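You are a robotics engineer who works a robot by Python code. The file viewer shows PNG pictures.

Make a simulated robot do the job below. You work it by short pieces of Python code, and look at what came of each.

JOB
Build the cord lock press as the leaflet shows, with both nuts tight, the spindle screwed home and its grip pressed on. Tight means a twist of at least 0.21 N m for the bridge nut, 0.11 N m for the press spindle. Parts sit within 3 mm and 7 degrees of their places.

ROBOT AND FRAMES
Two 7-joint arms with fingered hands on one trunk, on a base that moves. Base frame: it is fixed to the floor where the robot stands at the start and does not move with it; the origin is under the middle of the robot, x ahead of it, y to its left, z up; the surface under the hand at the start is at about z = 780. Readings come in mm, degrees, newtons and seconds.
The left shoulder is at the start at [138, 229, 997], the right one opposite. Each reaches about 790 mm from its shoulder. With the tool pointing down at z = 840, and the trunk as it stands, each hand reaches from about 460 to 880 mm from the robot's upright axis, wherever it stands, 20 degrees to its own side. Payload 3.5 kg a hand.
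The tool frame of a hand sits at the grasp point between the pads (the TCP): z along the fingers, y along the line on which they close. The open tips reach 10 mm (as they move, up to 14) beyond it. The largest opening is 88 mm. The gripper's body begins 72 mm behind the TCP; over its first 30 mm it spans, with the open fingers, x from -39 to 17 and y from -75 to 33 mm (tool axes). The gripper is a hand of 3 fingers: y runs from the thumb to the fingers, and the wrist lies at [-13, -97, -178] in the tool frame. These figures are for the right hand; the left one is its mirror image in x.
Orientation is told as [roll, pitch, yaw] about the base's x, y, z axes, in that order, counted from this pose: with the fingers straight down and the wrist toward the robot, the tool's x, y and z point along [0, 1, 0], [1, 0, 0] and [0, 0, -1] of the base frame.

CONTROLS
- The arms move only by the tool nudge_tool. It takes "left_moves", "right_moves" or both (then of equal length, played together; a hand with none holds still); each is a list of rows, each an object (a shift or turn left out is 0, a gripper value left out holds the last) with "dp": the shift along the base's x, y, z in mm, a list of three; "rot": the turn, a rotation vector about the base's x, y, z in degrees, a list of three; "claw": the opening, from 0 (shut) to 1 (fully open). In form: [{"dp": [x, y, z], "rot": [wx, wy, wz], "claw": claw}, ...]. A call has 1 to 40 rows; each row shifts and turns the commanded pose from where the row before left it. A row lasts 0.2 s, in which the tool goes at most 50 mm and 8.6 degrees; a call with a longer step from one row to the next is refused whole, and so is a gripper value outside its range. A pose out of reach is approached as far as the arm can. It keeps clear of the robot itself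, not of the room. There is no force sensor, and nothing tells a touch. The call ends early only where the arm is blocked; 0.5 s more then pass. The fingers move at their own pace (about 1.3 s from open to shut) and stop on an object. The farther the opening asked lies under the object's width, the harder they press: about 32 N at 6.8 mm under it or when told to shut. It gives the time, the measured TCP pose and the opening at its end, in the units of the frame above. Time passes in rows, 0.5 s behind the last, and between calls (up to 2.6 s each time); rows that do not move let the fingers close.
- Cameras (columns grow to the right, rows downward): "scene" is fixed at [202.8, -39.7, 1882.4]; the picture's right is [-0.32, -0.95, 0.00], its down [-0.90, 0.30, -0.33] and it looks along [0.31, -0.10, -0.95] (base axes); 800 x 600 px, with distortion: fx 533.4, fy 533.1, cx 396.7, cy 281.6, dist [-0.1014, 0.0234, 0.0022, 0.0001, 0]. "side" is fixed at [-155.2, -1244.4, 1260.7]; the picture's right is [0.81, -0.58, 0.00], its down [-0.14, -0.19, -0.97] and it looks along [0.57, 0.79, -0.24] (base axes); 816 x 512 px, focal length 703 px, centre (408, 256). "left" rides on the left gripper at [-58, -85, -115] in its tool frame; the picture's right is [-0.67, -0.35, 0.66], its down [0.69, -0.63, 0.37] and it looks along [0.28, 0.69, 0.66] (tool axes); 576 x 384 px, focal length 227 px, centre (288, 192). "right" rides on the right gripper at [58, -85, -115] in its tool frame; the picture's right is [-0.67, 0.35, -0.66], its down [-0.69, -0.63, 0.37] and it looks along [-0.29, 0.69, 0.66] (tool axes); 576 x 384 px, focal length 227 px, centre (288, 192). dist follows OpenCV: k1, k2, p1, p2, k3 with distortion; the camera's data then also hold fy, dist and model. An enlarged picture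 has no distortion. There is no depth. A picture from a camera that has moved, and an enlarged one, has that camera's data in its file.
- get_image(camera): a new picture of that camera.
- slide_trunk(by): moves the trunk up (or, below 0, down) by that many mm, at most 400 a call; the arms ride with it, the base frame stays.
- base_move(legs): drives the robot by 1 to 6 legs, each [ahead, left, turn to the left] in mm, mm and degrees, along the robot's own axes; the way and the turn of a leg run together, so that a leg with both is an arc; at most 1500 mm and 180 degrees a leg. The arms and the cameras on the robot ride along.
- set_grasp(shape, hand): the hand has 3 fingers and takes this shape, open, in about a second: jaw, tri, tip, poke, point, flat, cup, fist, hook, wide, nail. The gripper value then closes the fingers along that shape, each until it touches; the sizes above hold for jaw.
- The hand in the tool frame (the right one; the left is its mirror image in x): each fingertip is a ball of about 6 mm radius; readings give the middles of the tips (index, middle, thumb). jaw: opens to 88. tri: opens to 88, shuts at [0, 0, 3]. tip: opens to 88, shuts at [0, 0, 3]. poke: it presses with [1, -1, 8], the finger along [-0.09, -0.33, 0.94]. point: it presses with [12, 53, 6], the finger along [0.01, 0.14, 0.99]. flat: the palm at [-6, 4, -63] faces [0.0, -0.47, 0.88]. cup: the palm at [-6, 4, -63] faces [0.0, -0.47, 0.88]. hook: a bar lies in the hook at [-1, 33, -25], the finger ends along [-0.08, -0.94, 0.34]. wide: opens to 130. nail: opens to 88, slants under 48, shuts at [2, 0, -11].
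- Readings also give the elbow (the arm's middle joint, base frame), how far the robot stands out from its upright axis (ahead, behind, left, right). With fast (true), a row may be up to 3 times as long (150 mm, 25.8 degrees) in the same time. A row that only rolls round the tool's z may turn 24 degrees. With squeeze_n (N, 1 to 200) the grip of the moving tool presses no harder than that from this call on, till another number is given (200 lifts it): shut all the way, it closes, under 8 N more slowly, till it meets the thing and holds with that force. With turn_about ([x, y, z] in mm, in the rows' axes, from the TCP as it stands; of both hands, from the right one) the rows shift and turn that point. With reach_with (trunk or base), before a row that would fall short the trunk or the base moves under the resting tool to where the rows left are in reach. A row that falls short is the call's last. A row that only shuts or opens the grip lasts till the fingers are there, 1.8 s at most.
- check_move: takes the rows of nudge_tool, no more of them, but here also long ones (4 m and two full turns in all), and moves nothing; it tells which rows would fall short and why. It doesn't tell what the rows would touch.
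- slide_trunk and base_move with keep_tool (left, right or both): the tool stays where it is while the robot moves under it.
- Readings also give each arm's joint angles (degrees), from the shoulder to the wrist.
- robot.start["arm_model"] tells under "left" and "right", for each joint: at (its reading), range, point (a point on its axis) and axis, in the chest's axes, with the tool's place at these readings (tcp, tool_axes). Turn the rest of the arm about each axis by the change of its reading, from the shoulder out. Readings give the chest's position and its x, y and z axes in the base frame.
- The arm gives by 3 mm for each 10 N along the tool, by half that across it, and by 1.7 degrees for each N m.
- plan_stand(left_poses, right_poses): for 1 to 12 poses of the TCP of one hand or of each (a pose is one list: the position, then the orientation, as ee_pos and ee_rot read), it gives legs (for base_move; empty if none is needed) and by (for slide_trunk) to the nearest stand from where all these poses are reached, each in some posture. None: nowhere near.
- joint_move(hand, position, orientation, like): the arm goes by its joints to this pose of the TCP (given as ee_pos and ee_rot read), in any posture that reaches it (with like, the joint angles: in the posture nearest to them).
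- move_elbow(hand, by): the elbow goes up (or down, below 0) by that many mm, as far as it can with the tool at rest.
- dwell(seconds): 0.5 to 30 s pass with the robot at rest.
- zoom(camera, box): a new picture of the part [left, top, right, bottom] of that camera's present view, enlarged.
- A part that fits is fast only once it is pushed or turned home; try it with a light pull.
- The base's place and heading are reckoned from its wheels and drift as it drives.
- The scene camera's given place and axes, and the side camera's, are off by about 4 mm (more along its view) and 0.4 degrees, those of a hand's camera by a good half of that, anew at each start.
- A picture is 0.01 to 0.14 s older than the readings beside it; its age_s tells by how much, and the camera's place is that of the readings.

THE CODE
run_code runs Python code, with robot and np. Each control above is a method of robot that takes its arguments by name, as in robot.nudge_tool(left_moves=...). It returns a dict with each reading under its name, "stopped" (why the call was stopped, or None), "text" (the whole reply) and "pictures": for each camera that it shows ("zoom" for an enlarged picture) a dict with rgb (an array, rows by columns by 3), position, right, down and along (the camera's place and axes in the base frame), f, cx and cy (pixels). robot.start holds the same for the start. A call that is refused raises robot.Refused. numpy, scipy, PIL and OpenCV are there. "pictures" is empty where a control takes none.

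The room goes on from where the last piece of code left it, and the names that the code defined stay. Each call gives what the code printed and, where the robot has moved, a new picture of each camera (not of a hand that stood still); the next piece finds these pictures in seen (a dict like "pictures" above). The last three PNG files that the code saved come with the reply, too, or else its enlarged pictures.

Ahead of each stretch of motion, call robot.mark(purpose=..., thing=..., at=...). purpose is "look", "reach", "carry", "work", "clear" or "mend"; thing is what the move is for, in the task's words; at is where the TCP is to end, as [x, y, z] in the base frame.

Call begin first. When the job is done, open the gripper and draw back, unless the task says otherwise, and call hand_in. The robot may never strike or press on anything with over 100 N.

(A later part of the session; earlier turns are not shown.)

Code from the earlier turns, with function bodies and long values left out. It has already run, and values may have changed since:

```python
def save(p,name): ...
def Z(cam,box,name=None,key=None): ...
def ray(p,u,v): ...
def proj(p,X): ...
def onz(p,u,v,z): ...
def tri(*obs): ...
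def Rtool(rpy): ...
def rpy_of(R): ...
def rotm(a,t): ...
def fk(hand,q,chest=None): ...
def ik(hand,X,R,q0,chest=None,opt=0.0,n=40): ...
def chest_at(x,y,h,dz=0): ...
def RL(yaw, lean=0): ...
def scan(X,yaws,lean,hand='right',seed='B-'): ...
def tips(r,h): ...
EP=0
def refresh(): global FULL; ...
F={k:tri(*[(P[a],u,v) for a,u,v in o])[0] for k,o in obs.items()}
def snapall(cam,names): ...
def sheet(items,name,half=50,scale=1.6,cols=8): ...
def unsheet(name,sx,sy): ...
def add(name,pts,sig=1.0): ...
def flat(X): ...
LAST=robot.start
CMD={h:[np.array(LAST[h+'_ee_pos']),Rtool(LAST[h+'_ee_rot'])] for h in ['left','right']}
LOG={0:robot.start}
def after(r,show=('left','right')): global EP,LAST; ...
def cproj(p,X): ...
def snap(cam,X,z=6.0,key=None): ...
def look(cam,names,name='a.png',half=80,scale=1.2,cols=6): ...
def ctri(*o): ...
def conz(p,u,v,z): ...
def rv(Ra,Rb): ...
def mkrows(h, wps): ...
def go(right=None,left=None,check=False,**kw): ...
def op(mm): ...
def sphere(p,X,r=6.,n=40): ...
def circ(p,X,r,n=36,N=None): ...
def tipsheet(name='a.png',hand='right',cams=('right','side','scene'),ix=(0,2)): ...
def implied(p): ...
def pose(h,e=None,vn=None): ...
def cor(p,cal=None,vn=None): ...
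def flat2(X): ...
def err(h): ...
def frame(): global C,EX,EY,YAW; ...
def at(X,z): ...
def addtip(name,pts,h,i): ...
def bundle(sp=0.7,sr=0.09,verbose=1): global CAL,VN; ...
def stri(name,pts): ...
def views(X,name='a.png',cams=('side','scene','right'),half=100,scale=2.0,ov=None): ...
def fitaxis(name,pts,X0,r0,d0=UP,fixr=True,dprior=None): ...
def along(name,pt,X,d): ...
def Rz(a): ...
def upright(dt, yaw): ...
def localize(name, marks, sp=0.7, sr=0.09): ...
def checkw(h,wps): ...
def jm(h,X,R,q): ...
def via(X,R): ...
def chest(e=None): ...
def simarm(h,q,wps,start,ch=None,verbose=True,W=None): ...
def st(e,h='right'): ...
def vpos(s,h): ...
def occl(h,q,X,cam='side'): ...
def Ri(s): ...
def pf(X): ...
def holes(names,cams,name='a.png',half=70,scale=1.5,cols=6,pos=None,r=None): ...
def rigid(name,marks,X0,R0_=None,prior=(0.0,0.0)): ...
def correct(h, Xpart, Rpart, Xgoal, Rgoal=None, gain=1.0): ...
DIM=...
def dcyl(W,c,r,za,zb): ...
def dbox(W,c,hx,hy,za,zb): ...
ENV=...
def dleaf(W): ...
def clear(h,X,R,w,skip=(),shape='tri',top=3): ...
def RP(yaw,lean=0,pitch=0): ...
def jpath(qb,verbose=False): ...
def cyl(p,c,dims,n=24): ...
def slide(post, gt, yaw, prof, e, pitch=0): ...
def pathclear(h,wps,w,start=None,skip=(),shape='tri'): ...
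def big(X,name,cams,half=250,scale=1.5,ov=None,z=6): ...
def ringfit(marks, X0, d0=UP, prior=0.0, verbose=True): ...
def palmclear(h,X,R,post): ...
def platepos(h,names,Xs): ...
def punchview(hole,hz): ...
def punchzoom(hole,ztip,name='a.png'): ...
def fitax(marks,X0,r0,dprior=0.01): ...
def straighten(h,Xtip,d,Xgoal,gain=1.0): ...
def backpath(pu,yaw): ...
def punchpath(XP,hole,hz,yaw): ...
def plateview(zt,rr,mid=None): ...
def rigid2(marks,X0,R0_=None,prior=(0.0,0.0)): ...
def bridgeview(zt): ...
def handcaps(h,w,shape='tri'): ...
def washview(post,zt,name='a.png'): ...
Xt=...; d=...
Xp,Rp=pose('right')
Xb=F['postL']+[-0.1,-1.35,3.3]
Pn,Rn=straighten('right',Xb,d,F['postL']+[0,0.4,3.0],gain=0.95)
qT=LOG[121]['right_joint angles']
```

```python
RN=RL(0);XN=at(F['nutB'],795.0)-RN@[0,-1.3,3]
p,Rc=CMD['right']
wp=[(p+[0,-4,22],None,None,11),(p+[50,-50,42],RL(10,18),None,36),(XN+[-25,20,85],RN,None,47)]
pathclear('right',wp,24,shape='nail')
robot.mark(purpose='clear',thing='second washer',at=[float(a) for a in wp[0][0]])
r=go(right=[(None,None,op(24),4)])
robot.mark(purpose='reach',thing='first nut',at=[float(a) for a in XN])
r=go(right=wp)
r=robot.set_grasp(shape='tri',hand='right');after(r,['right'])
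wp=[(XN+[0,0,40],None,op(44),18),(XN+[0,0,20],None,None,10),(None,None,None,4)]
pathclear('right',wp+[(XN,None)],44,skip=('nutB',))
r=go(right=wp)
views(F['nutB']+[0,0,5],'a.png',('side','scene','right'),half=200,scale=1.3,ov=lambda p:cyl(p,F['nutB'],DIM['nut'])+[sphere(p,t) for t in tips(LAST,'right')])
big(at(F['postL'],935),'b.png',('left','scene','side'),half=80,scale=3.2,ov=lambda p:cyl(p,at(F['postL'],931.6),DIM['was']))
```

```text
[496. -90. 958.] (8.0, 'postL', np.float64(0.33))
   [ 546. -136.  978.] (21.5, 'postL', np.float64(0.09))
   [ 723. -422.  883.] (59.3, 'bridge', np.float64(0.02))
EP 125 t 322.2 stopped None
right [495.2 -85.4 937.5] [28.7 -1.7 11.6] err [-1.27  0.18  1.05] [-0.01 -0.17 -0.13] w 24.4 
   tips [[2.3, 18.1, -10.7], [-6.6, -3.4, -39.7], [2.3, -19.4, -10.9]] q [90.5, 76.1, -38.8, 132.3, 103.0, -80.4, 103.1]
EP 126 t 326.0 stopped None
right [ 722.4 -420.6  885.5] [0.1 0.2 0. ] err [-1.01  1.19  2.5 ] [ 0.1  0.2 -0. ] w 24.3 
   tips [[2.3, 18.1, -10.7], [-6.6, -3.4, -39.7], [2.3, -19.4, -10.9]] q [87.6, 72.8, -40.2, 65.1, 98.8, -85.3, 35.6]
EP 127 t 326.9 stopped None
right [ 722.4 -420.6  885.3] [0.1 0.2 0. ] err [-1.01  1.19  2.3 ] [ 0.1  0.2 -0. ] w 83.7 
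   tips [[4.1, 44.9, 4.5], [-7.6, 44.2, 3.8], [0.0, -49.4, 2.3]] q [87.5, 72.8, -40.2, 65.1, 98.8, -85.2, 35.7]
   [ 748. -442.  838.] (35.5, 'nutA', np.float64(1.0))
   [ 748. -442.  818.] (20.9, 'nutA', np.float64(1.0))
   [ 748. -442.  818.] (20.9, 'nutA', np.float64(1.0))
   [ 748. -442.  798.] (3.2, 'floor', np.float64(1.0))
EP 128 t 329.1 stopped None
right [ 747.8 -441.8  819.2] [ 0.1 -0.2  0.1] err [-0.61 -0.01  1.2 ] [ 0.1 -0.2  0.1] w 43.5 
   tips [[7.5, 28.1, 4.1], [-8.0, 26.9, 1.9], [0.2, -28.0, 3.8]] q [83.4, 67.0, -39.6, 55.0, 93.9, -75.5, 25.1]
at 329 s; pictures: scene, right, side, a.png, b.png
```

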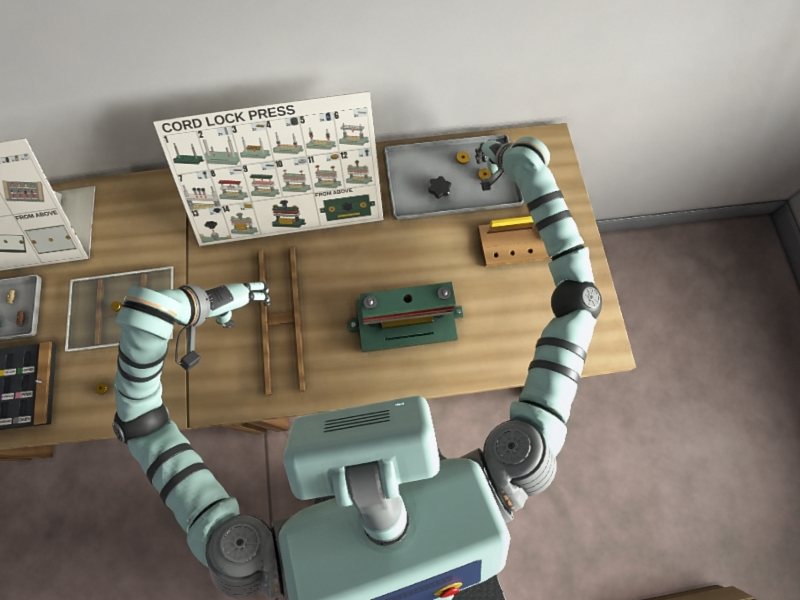

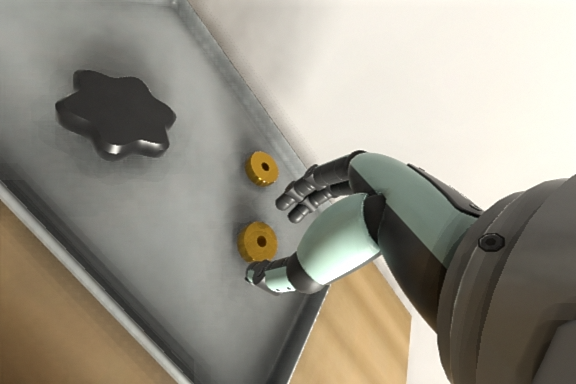

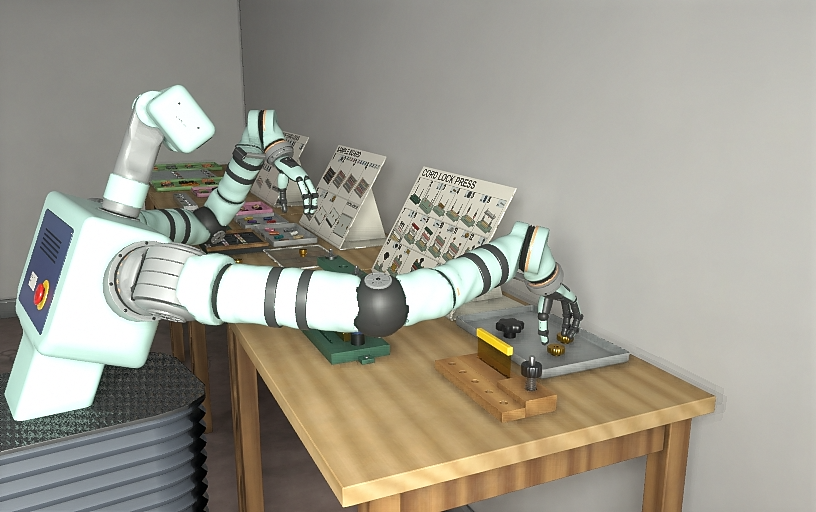

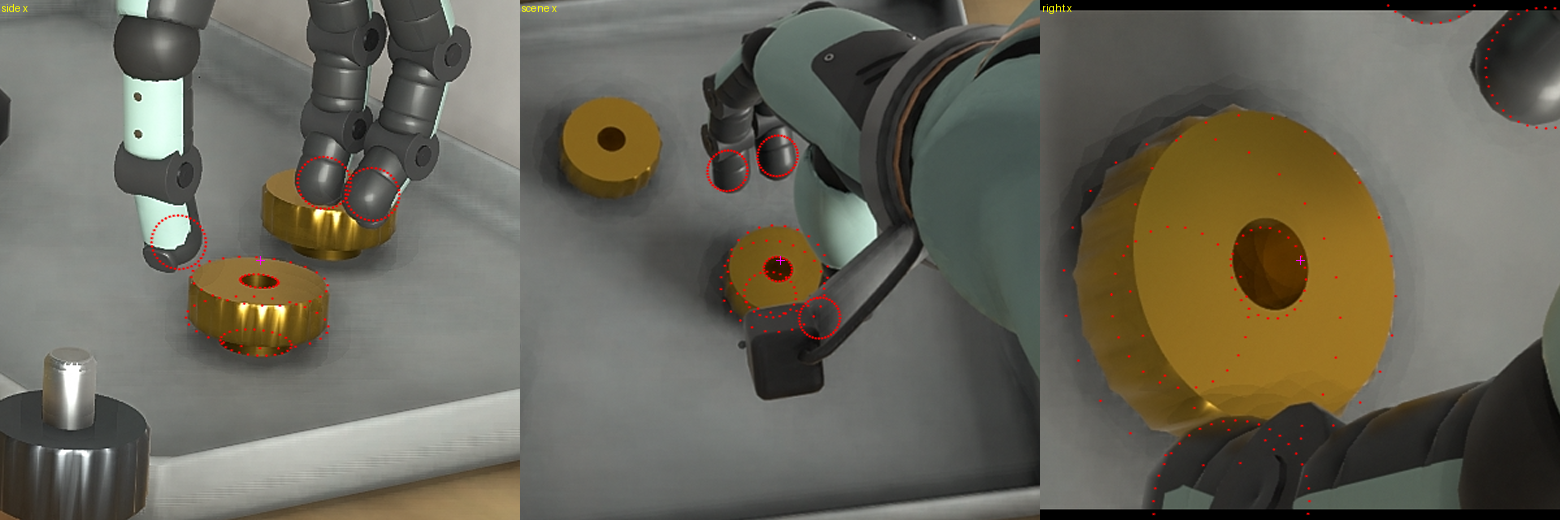

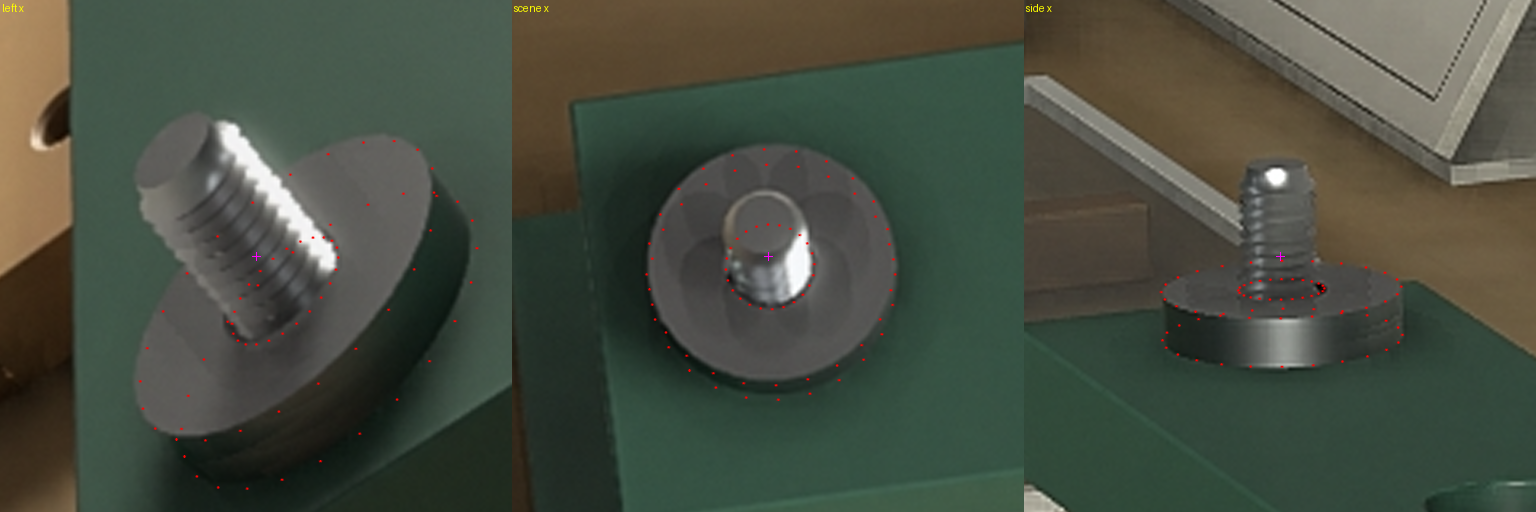

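```python
DIM['nut']=[(0,14.6),(0,4.3),(-10,15),(-15,8)]
G=XN+[0.3,0,-0.4]
r=go(right=[(G+[0,0,6],None,None,7),(G,None,None,3),(None,None,None,4),(None,None,0.0,4)],squeeze_n=10)
print(tips(LAST,'right')-F['nutB'])
ENV.pop('nutB',None)
gn=np.array([0,-1.3,-1.9])   # nut top centre in the tool frame
Y0=110;R=RL(Y0);H=at(F['postL'],944.4+2.5+15)-R@gn
wp=[(G+[0,0,12],None,None,6),(G+[-5,5,55],None,None,22),(np.array([620,-290,950.]),RL(50),None,40),(H+[22,-32,18],RL(Y0-8),None,36),(H+[3,-4,8],R,None,18),(H,None,None,4),(None,None,None,4)]
pathclear('right',wp,24)
o=simarm('right',LAST['right_joint angles'],wp[:-1],st(EP,'right'))
rows,_=mkrows('right',wp);t=robot.check_move(right_moves=rows)['text'];print(t[:200])
```

```text
EP 129 t 331.7 stopped None
right [ 748.7 -441.   798.6] [ 0.1 -0.1  0.1] err [-0.01  0.79  1.  ] [ 0.1 -0.1  0.1] w 22.6 
   tips [[7.8, 16.0, 3.3], [-8.6, 16.9, 3.2], [-0.1, -19.9, 2.9]] q [81.3, 66.3, -39.5, 55.0, 92.8, -72.9, 24.2]
[[ 17.582   8.628  -4.519]
 [ 18.511  -7.771  -4.447]
 [-18.304   0.664  -4.196]]
   [ 749. -442.  810.] (8.8, 'floor', np.float64(0.5))
   [ 744. -437.  853.] (20.9, 'floor', np.float64(0.14))
   [ 620. -290.  950.] (56.4, 'nutA', np.float64(0.03))
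   [ 515. -118.  978.] (27.3, 'postL', np.float64(1.0))
   [496. -90. 968.] (16.6, 'postL', np.float64(0.8))
   [493. -86. 960.] (10.7, 'postL', np.float64(1.0))
   [493. -86. 960.] (10.7, 'postL', np.float64(1.0))
[ 749. -442.  810.] [ 83.  67. -39.  55.  94. -75.  24.] e0 m53 [ 363. -442.  948.] 948
[ 744. -437.  853.] [ 86.  68. -39.  56.  96. -81.  28.] e0 m54 [ 363. -444.  967.] 957
[ 620. -290.  950.] [  87.   78.  -31.   86.  133. -100.   13.] e0 m31 [ 331. -472.  996.] 968
[ 515. -118.  978.] [ 100.   60.  -36.   96.  158. -115.    4.] e0 m6 [ 399. -399. 1001.] 995
[496. -90. 968.] [ 100.   56.  -37.   98.  159. -115.    2.] e0 m5 [ 410. -381.  994.] 994
[493. -86. 960.] [  99.   56.  -36.   99.  157. -114.    2.] e0 m7 [ 411. -380.  988.] 988
every row is in reach
right fingertips at the last pose, as now bent (base frame): [[479.0, -74.0, 957.0], [494.0, -67.0, 958.0], [499.0, -105.0, 958.0]]
at 332 s; pictures: scene, right, side
```

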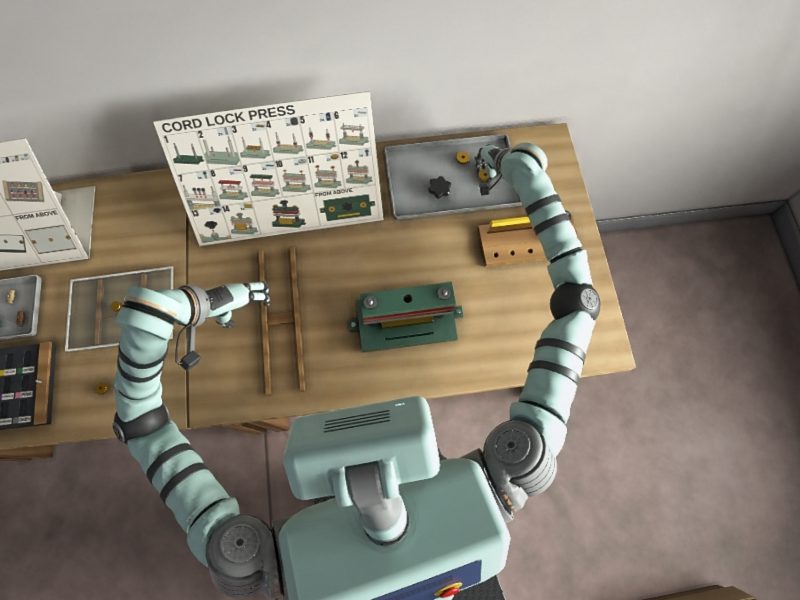

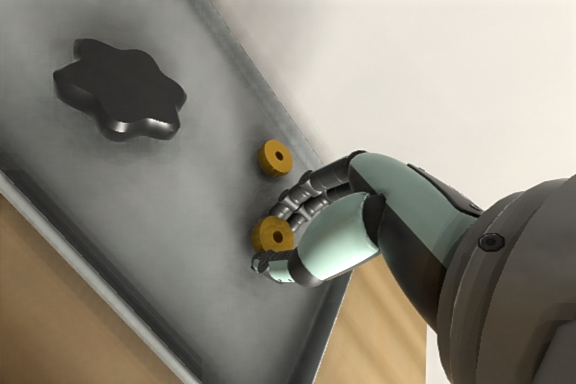

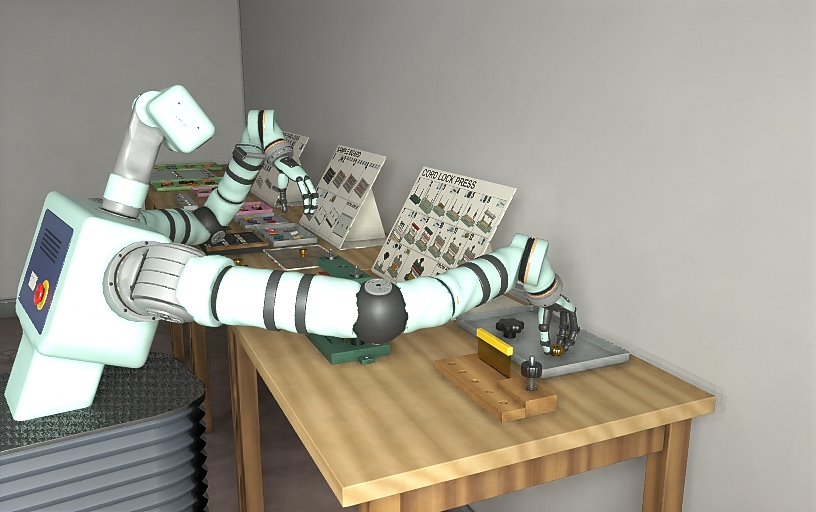

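```python
robot.mark(purpose='carry',thing='first nut',at=[float(a) for a in H])
r=go(right=wp)
def nutview(post,zt,ov=True):
    it=[]
    for c in ('right','scene','side','left'):
        p=snap(c,at(F[post],zt-8),z=6 if c!='right' else 4.5)
        if p is None: continue
        it.append((p,cproj(p,at(F[post],zt-8)),c+' x',(cyl(p,at(F[post],zt),DIM['nut'])+[circ(p,F[post],3)]) if ov else []))
    sheet(it[:1],'a.png',half=170,scale=2.4,cols=1);sheet(it[1:],'b.png',half=105,scale=2.5,cols=3)
nutview('postL',961.9)
```

```text
EP 130 t 337.4 stopped None
right [492.9 -86.6 962. ] [ -0.1  -0.1 110. ] err [-0.55 -0.86  2.  ] [ 0.13 -0.06 -0.  ] w 21.2 
   tips [[7.8, 16.0, 3.3], [-6.8, 16.2, 2.9], [0.0, -20.2, 2.9]] q [98.7, 55.7, -36.4, 99.2, 157.0, -113.9, 1.5]
at 337 s; pictures: scene, right, side, a.png, b.png
```

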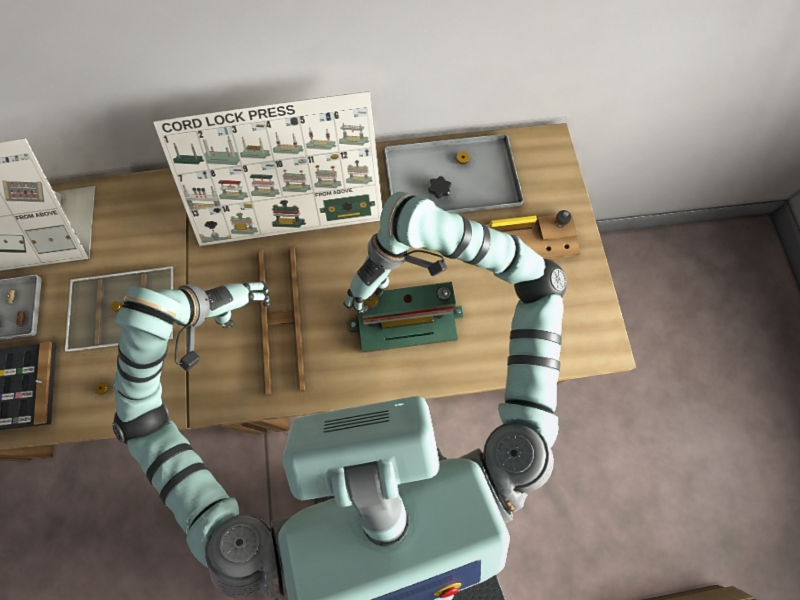

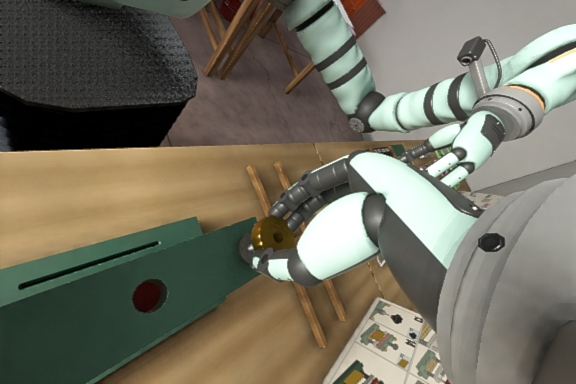

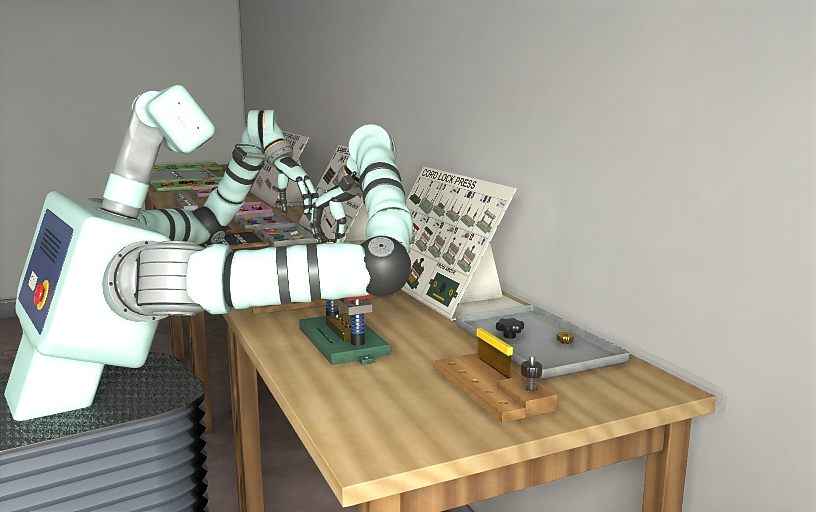

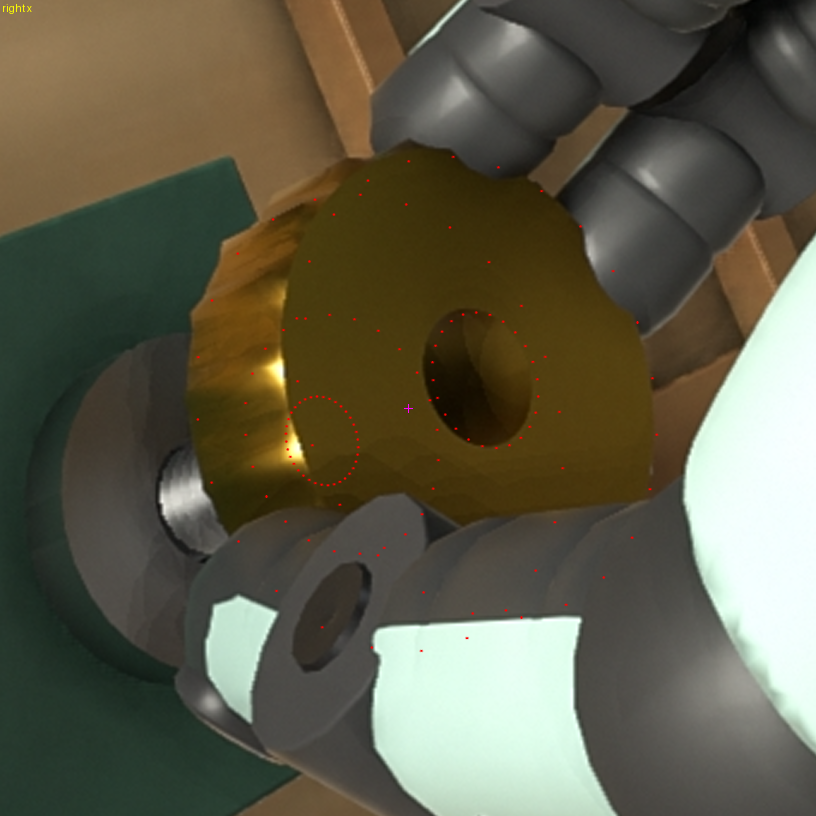

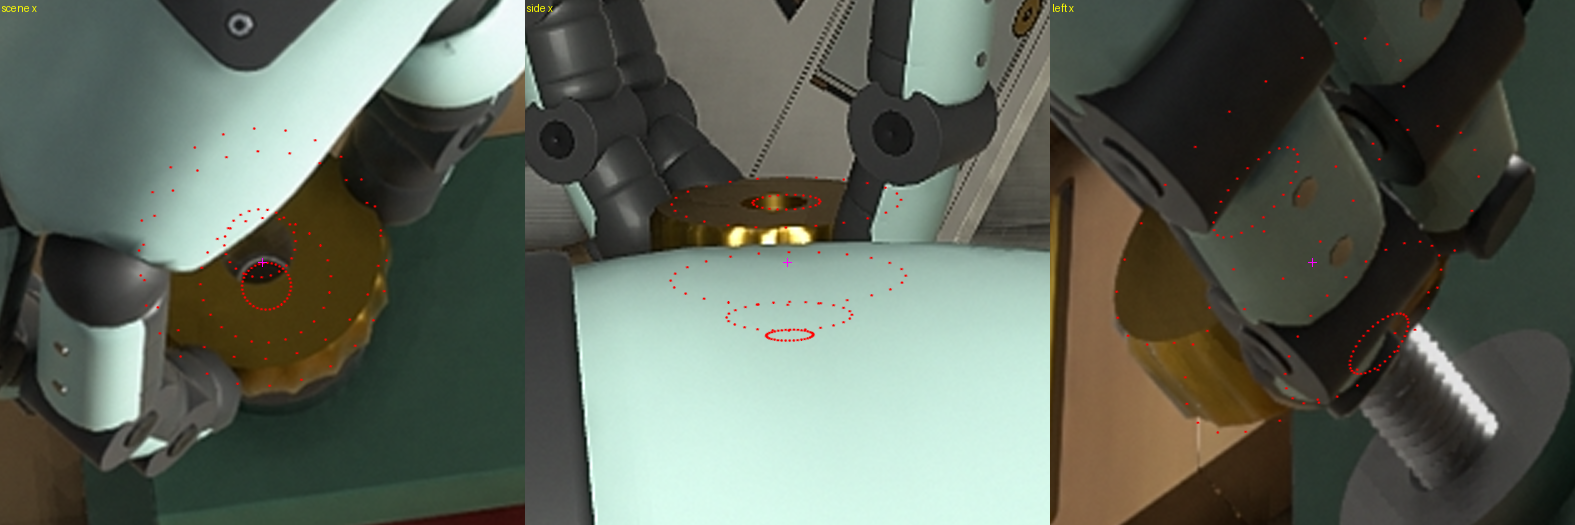

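```python
localize('a.png',[(233,157,at(C-22*EX+88*EY,926.6)),(205,500,at(F['postL'],931.6))])
Xt,d=ringfit([('a.png',477,377,0,0),('b.png',261,248,0,0),('b.png',774,201,0,0),('a.png',283,330,0,15),('a.png',652,420,0,15),('a.png',320,210,0,15),('a.png',305,460,0,15),('b.png',270,368,0,15),('b.png',385,240,0,15),('b.png',652,210,0,15),('b.png',790,228,0,15),('b.png',770,177,0,15)],at(F['postL'],962),prior=2)
print(Xt-F['postL'],Xt-15*d-F['postL'])
Xp,Rp=pose('right');print(Rp.T@(Xt-Xp),Rp.T@d,Xp-CMD['right'][0], CMD['right'][1].T@(Xt-CMD['right'][0]))
```

```text
loc ('right', 130) [-0.32  1.37  0.38  0.02 -0.   -0.03] [ 1.4  1.6 -0.9 -1.8]
X [492.95 -86.26 962.13] d [-0.024  0.023  0.999] tilt 1.9 res [-0.26 -0.03 -0.57  0.35  0.35 -0.14 -0.46  0.21 -0.44 -0.21 -0.27  0.58  0.96  0.51 -0.15]
[-0.947  0.696 17.744] [-0.582  0.351  2.753]
[ 0.012 -1.101  0.245] [ 0.013  0.032 -0.999] [-0.867  0.513  2.375] [ 0.652 -0.322 -2.128]
at 337 s; pictures: none, as the robot has not moved
```

```python
p=CMD['right'][0]+[0.7,-0.45,0]
r=go(right=[(p+[0,0,-1],None,None,1.5),(p+[0,0,-5.5],None,None,1.2),(None,None,None,4)])
nutview('postL',956.6)
```

```text
EP 131 t 338.7 stopped None
right [493.  -86.  956.8] [ -0.1  -0.1 110. ] err [-1.15  0.19  2.3 ] [ 0.13 -0.06 -0.  ] w 21.2 
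   tips [[7.8, 16.0, 3.3], [-6.8, 16.2, 2.9], [0.0, -20.2, 2.9]] q [97.8, 55.6, -36.3, 99.6, 156.2, -113.5, 1.0]
at 339 s; pictures: scene, right, side, a.png, b.png
```

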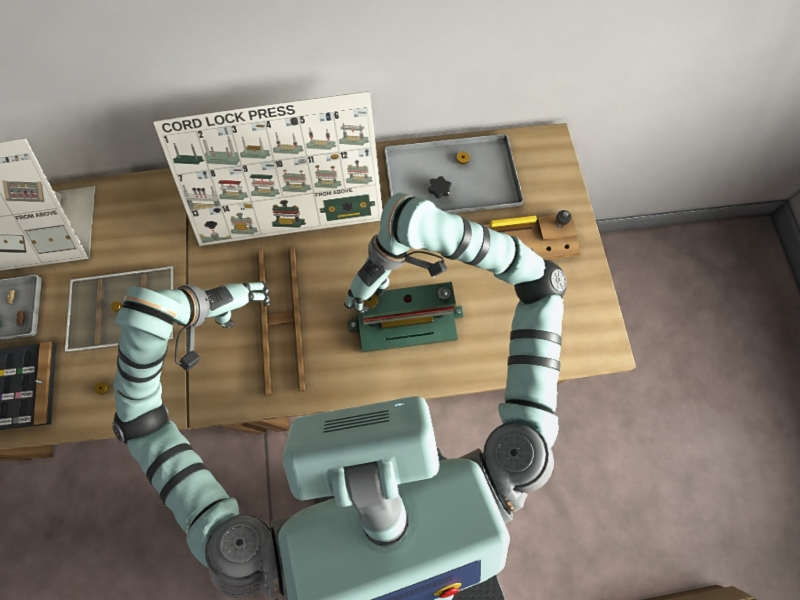

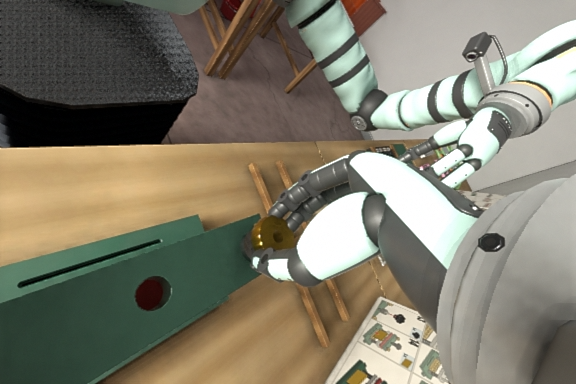

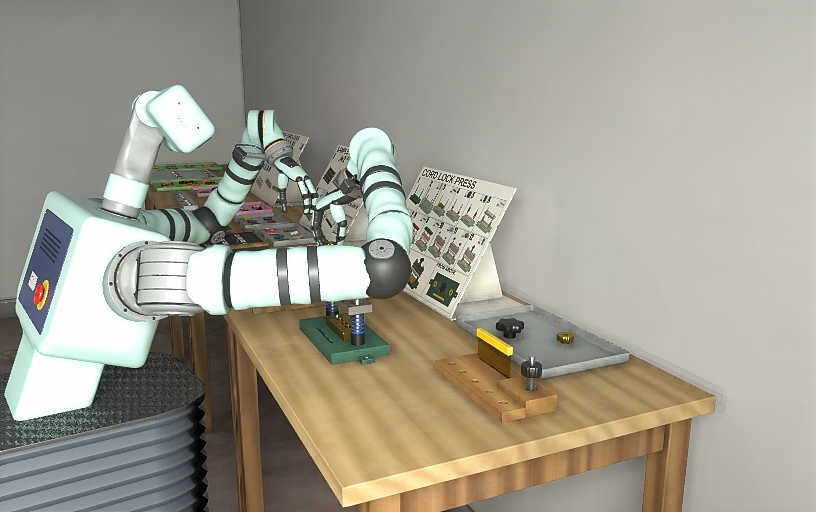

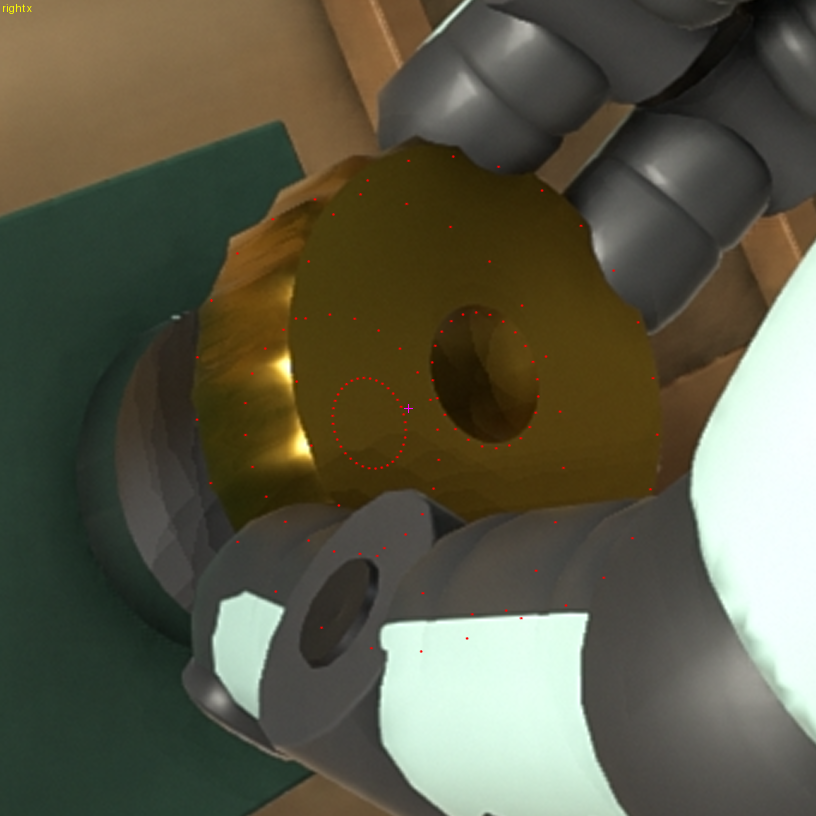

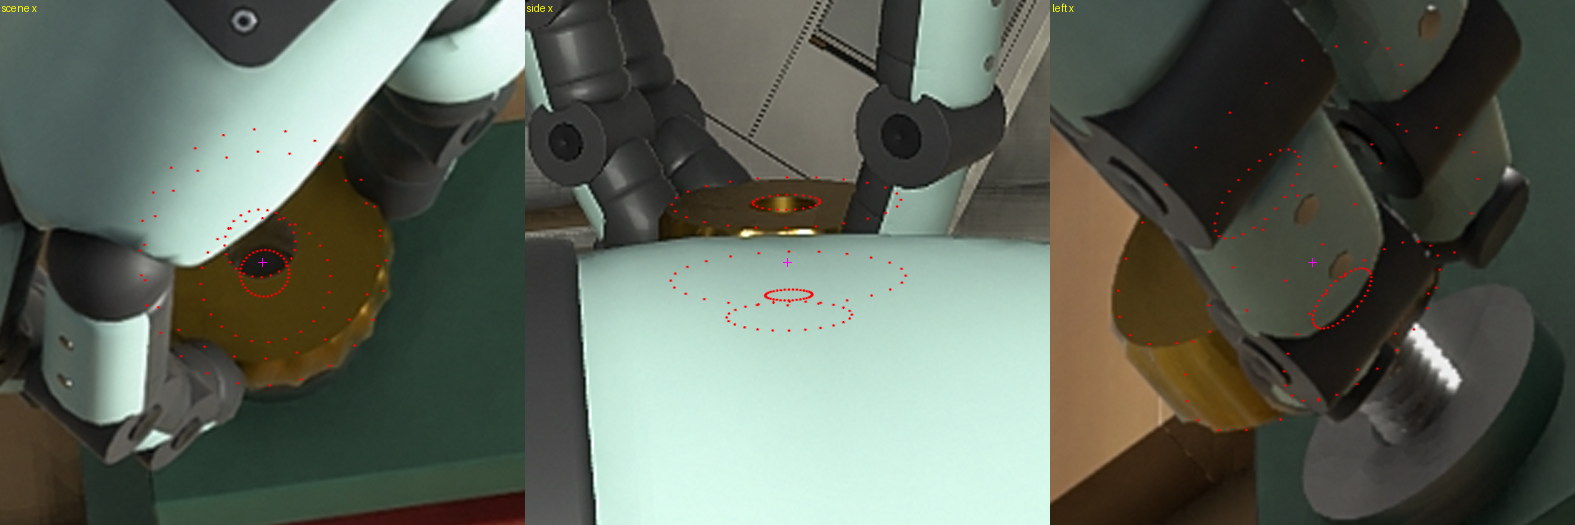

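```python
p=CMD['right'][0]
r=go(right=[(p+[0,0,-3],None,None,1.0),(None,None,None,4)])
nutview('postL',953.6)
```

```text
EP 132 t 339.5 stopped None
right [493.2 -85.4 952.9] [  0.   -0.1 110. ] err [-0.95  0.79  1.4 ] [0.09 0.03 0.  ] w 21.2 
   tips [[7.8, 16.0, 3.3], [-6.8, 16.2, 2.9], [0.0, -20.2, 2.9]] q [97.2, 55.6, -36.2, 99.9, 155.8, -113.3, 0.8]
at 340 s; pictures: scene, right, side, a.png, b.png
```

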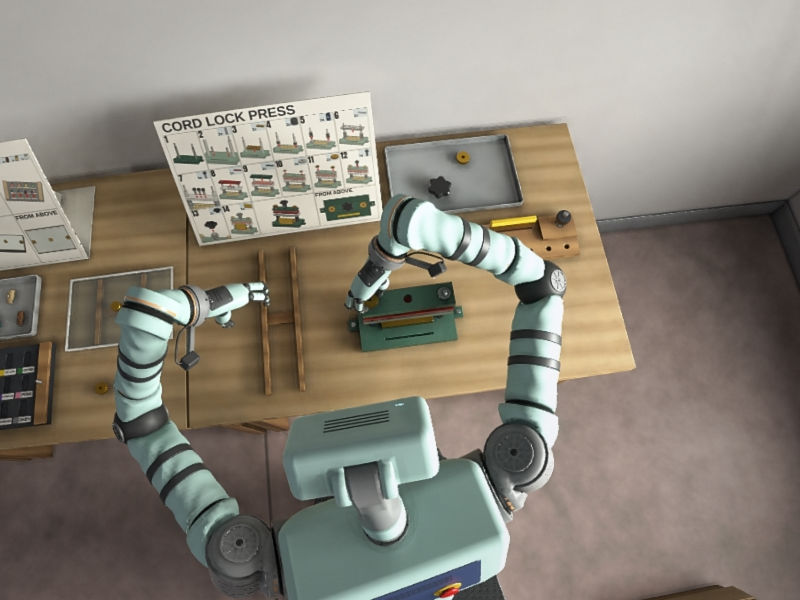

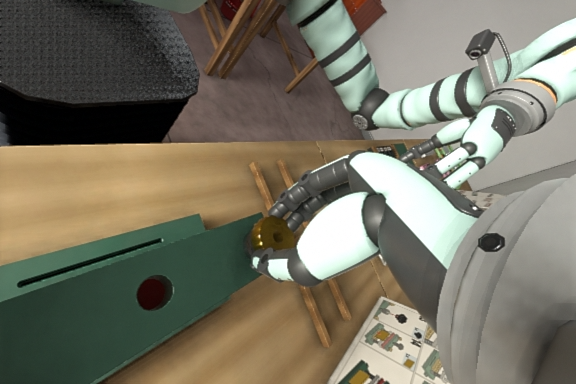

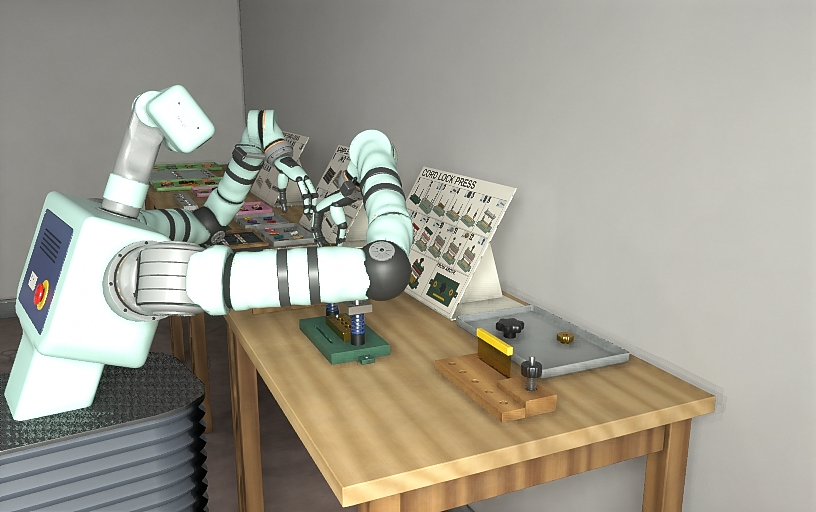

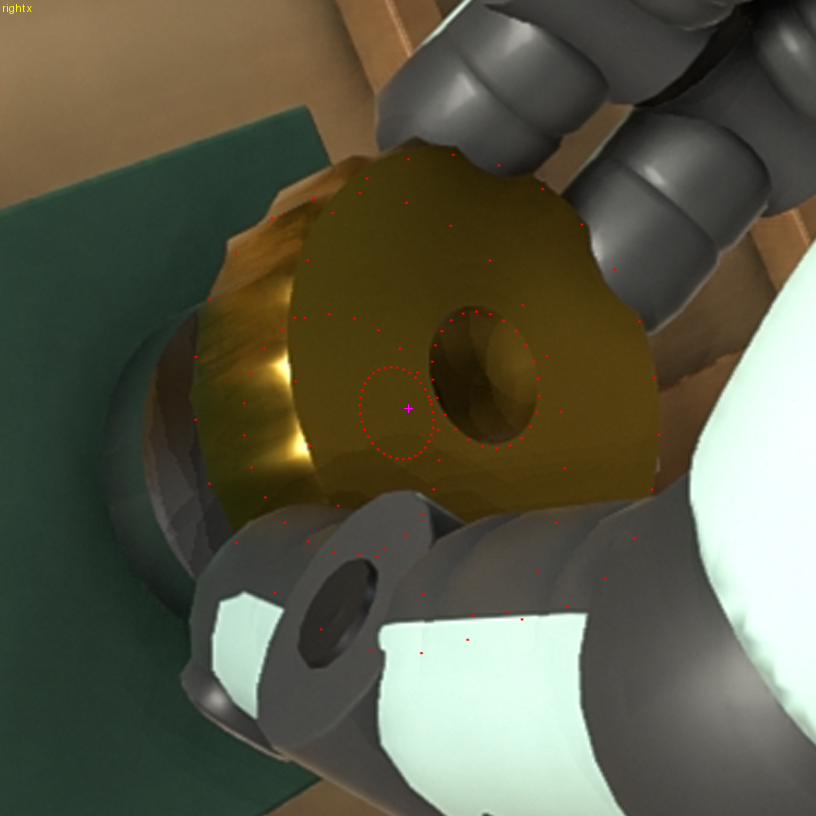

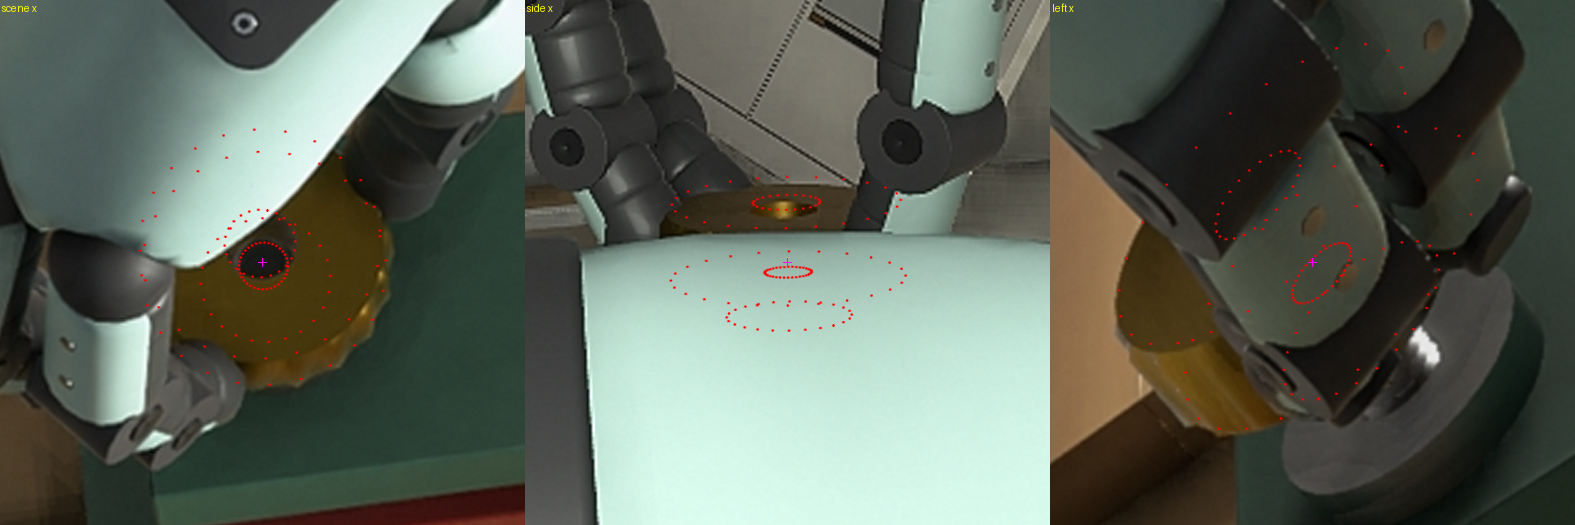

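```python
p=CMD['right'][0]
r=go(right=[(p+[0,0,-3.5],None,None,1.0),(None,None,None,4)])
nutview('postL',949.2)
```

```text
EP 133 t 340.6 stopped None
right [492.4 -84.9 948.8] [ -0.1  -0.1 109.9] err [-1.75  1.29  0.8 ] [ 0.13 -0.06 -0.1 ] w 21.2 
   tips [[8.1, 14.6, 2.8], [-6.8, 16.2, 2.9], [0.0, -20.2, 2.9]] q [96.9, 55.5, -36.2, 100.1, 155.4, -113.1, 0.6]
at 341 s; pictures: scene, side, a.png, b.png
```

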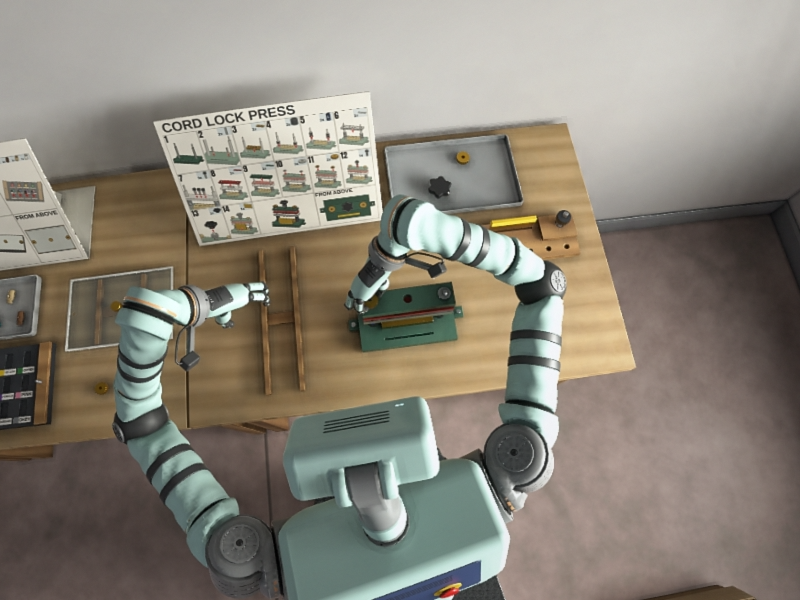

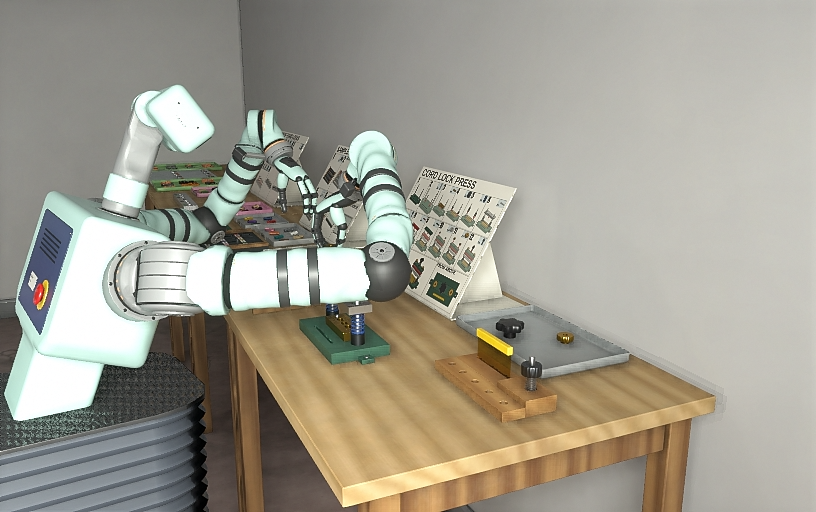

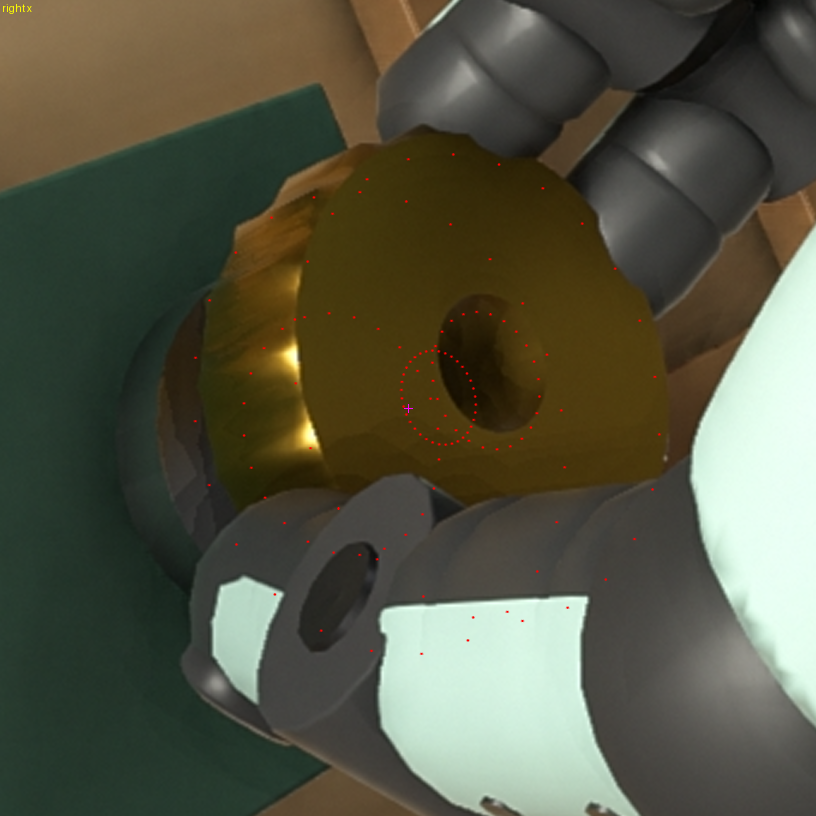

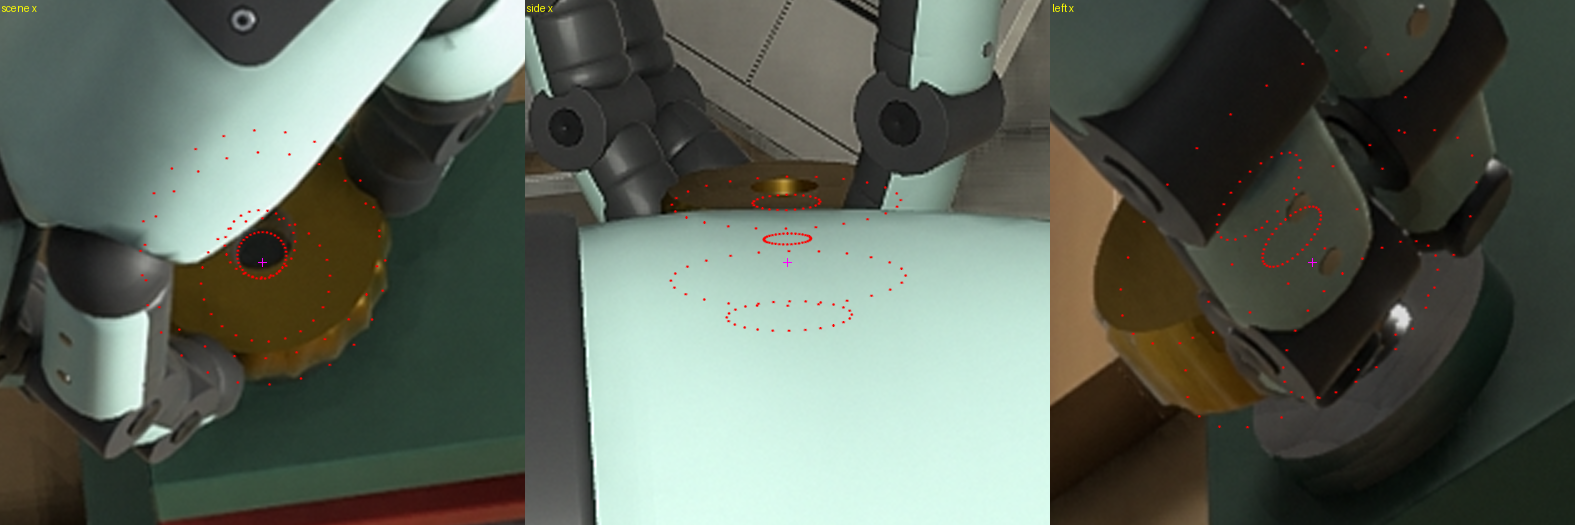

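```python
def arc(X,gxy,y0,y1,z0,z1,step=8.5,off0=np.zeros(3),off1=np.zeros(3)):
    n=int(np.ceil(abs(y1-y0)/step));out=[]
    for s in np.linspace(0,1,n+1)[1:]:
        R=RL(y0+(y1-y0)*s);out.append((at(X,z0+(z1-z0)*s)-R@[gxy[0],gxy[1],0]+off0*(1-s)+off1*s,R,None,50,step+.05))
    return out
p=CMD['right'][0];gx=(0,-1.2);off0=p-(at(F['postL'],p[2])-RL(110)@[0,-1.2,0]);print(off0,p)
wp=arc(F['postL'],gx,110,-25,p[2],p[2],off0=off0)+[(None,None,None,4)]
rows,_=mkrows('right',wp);t=robot.check_move(right_moves=rows)['text'];print(len(rows),t[:200])
robot.mark(purpose='work',thing='first nut',at=[float(a) for a in wp[-2][0]])
if 'every row is in reach' in t:
    r=go(right=wp,squeeze_n=12)
    nutview('postL',950.5)
```

```text
[ 0.666 -0.356  0.   ] [494.148 -86.189 948.   ]
17 every row is in reach
right fingertips at the last pose, as now bent (base frame): [[510.0, -87.0, 946.0], [505.0, -101.0, 946.0], [476.0, -78.0, 946.0]]
EP 134 t 344.4 stopped None
right [494.1 -87.5 948.9] [  0.2  -0.3 -25.2] err [-0.88 -0.03  0.9 ] [ 0.05 -0.36 -0.2 ] w 21.0 
   tips [[8.7, 15.5, 3.9], [-8.0, 16.4, 2.7], [1.3, -18.9, 3.3]] q [142.0, 59.0, -85.2, 122.1, 131.5, -122.2, 157.3]
at 344 s; pictures: scene, right, side, a.png, b.png
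```

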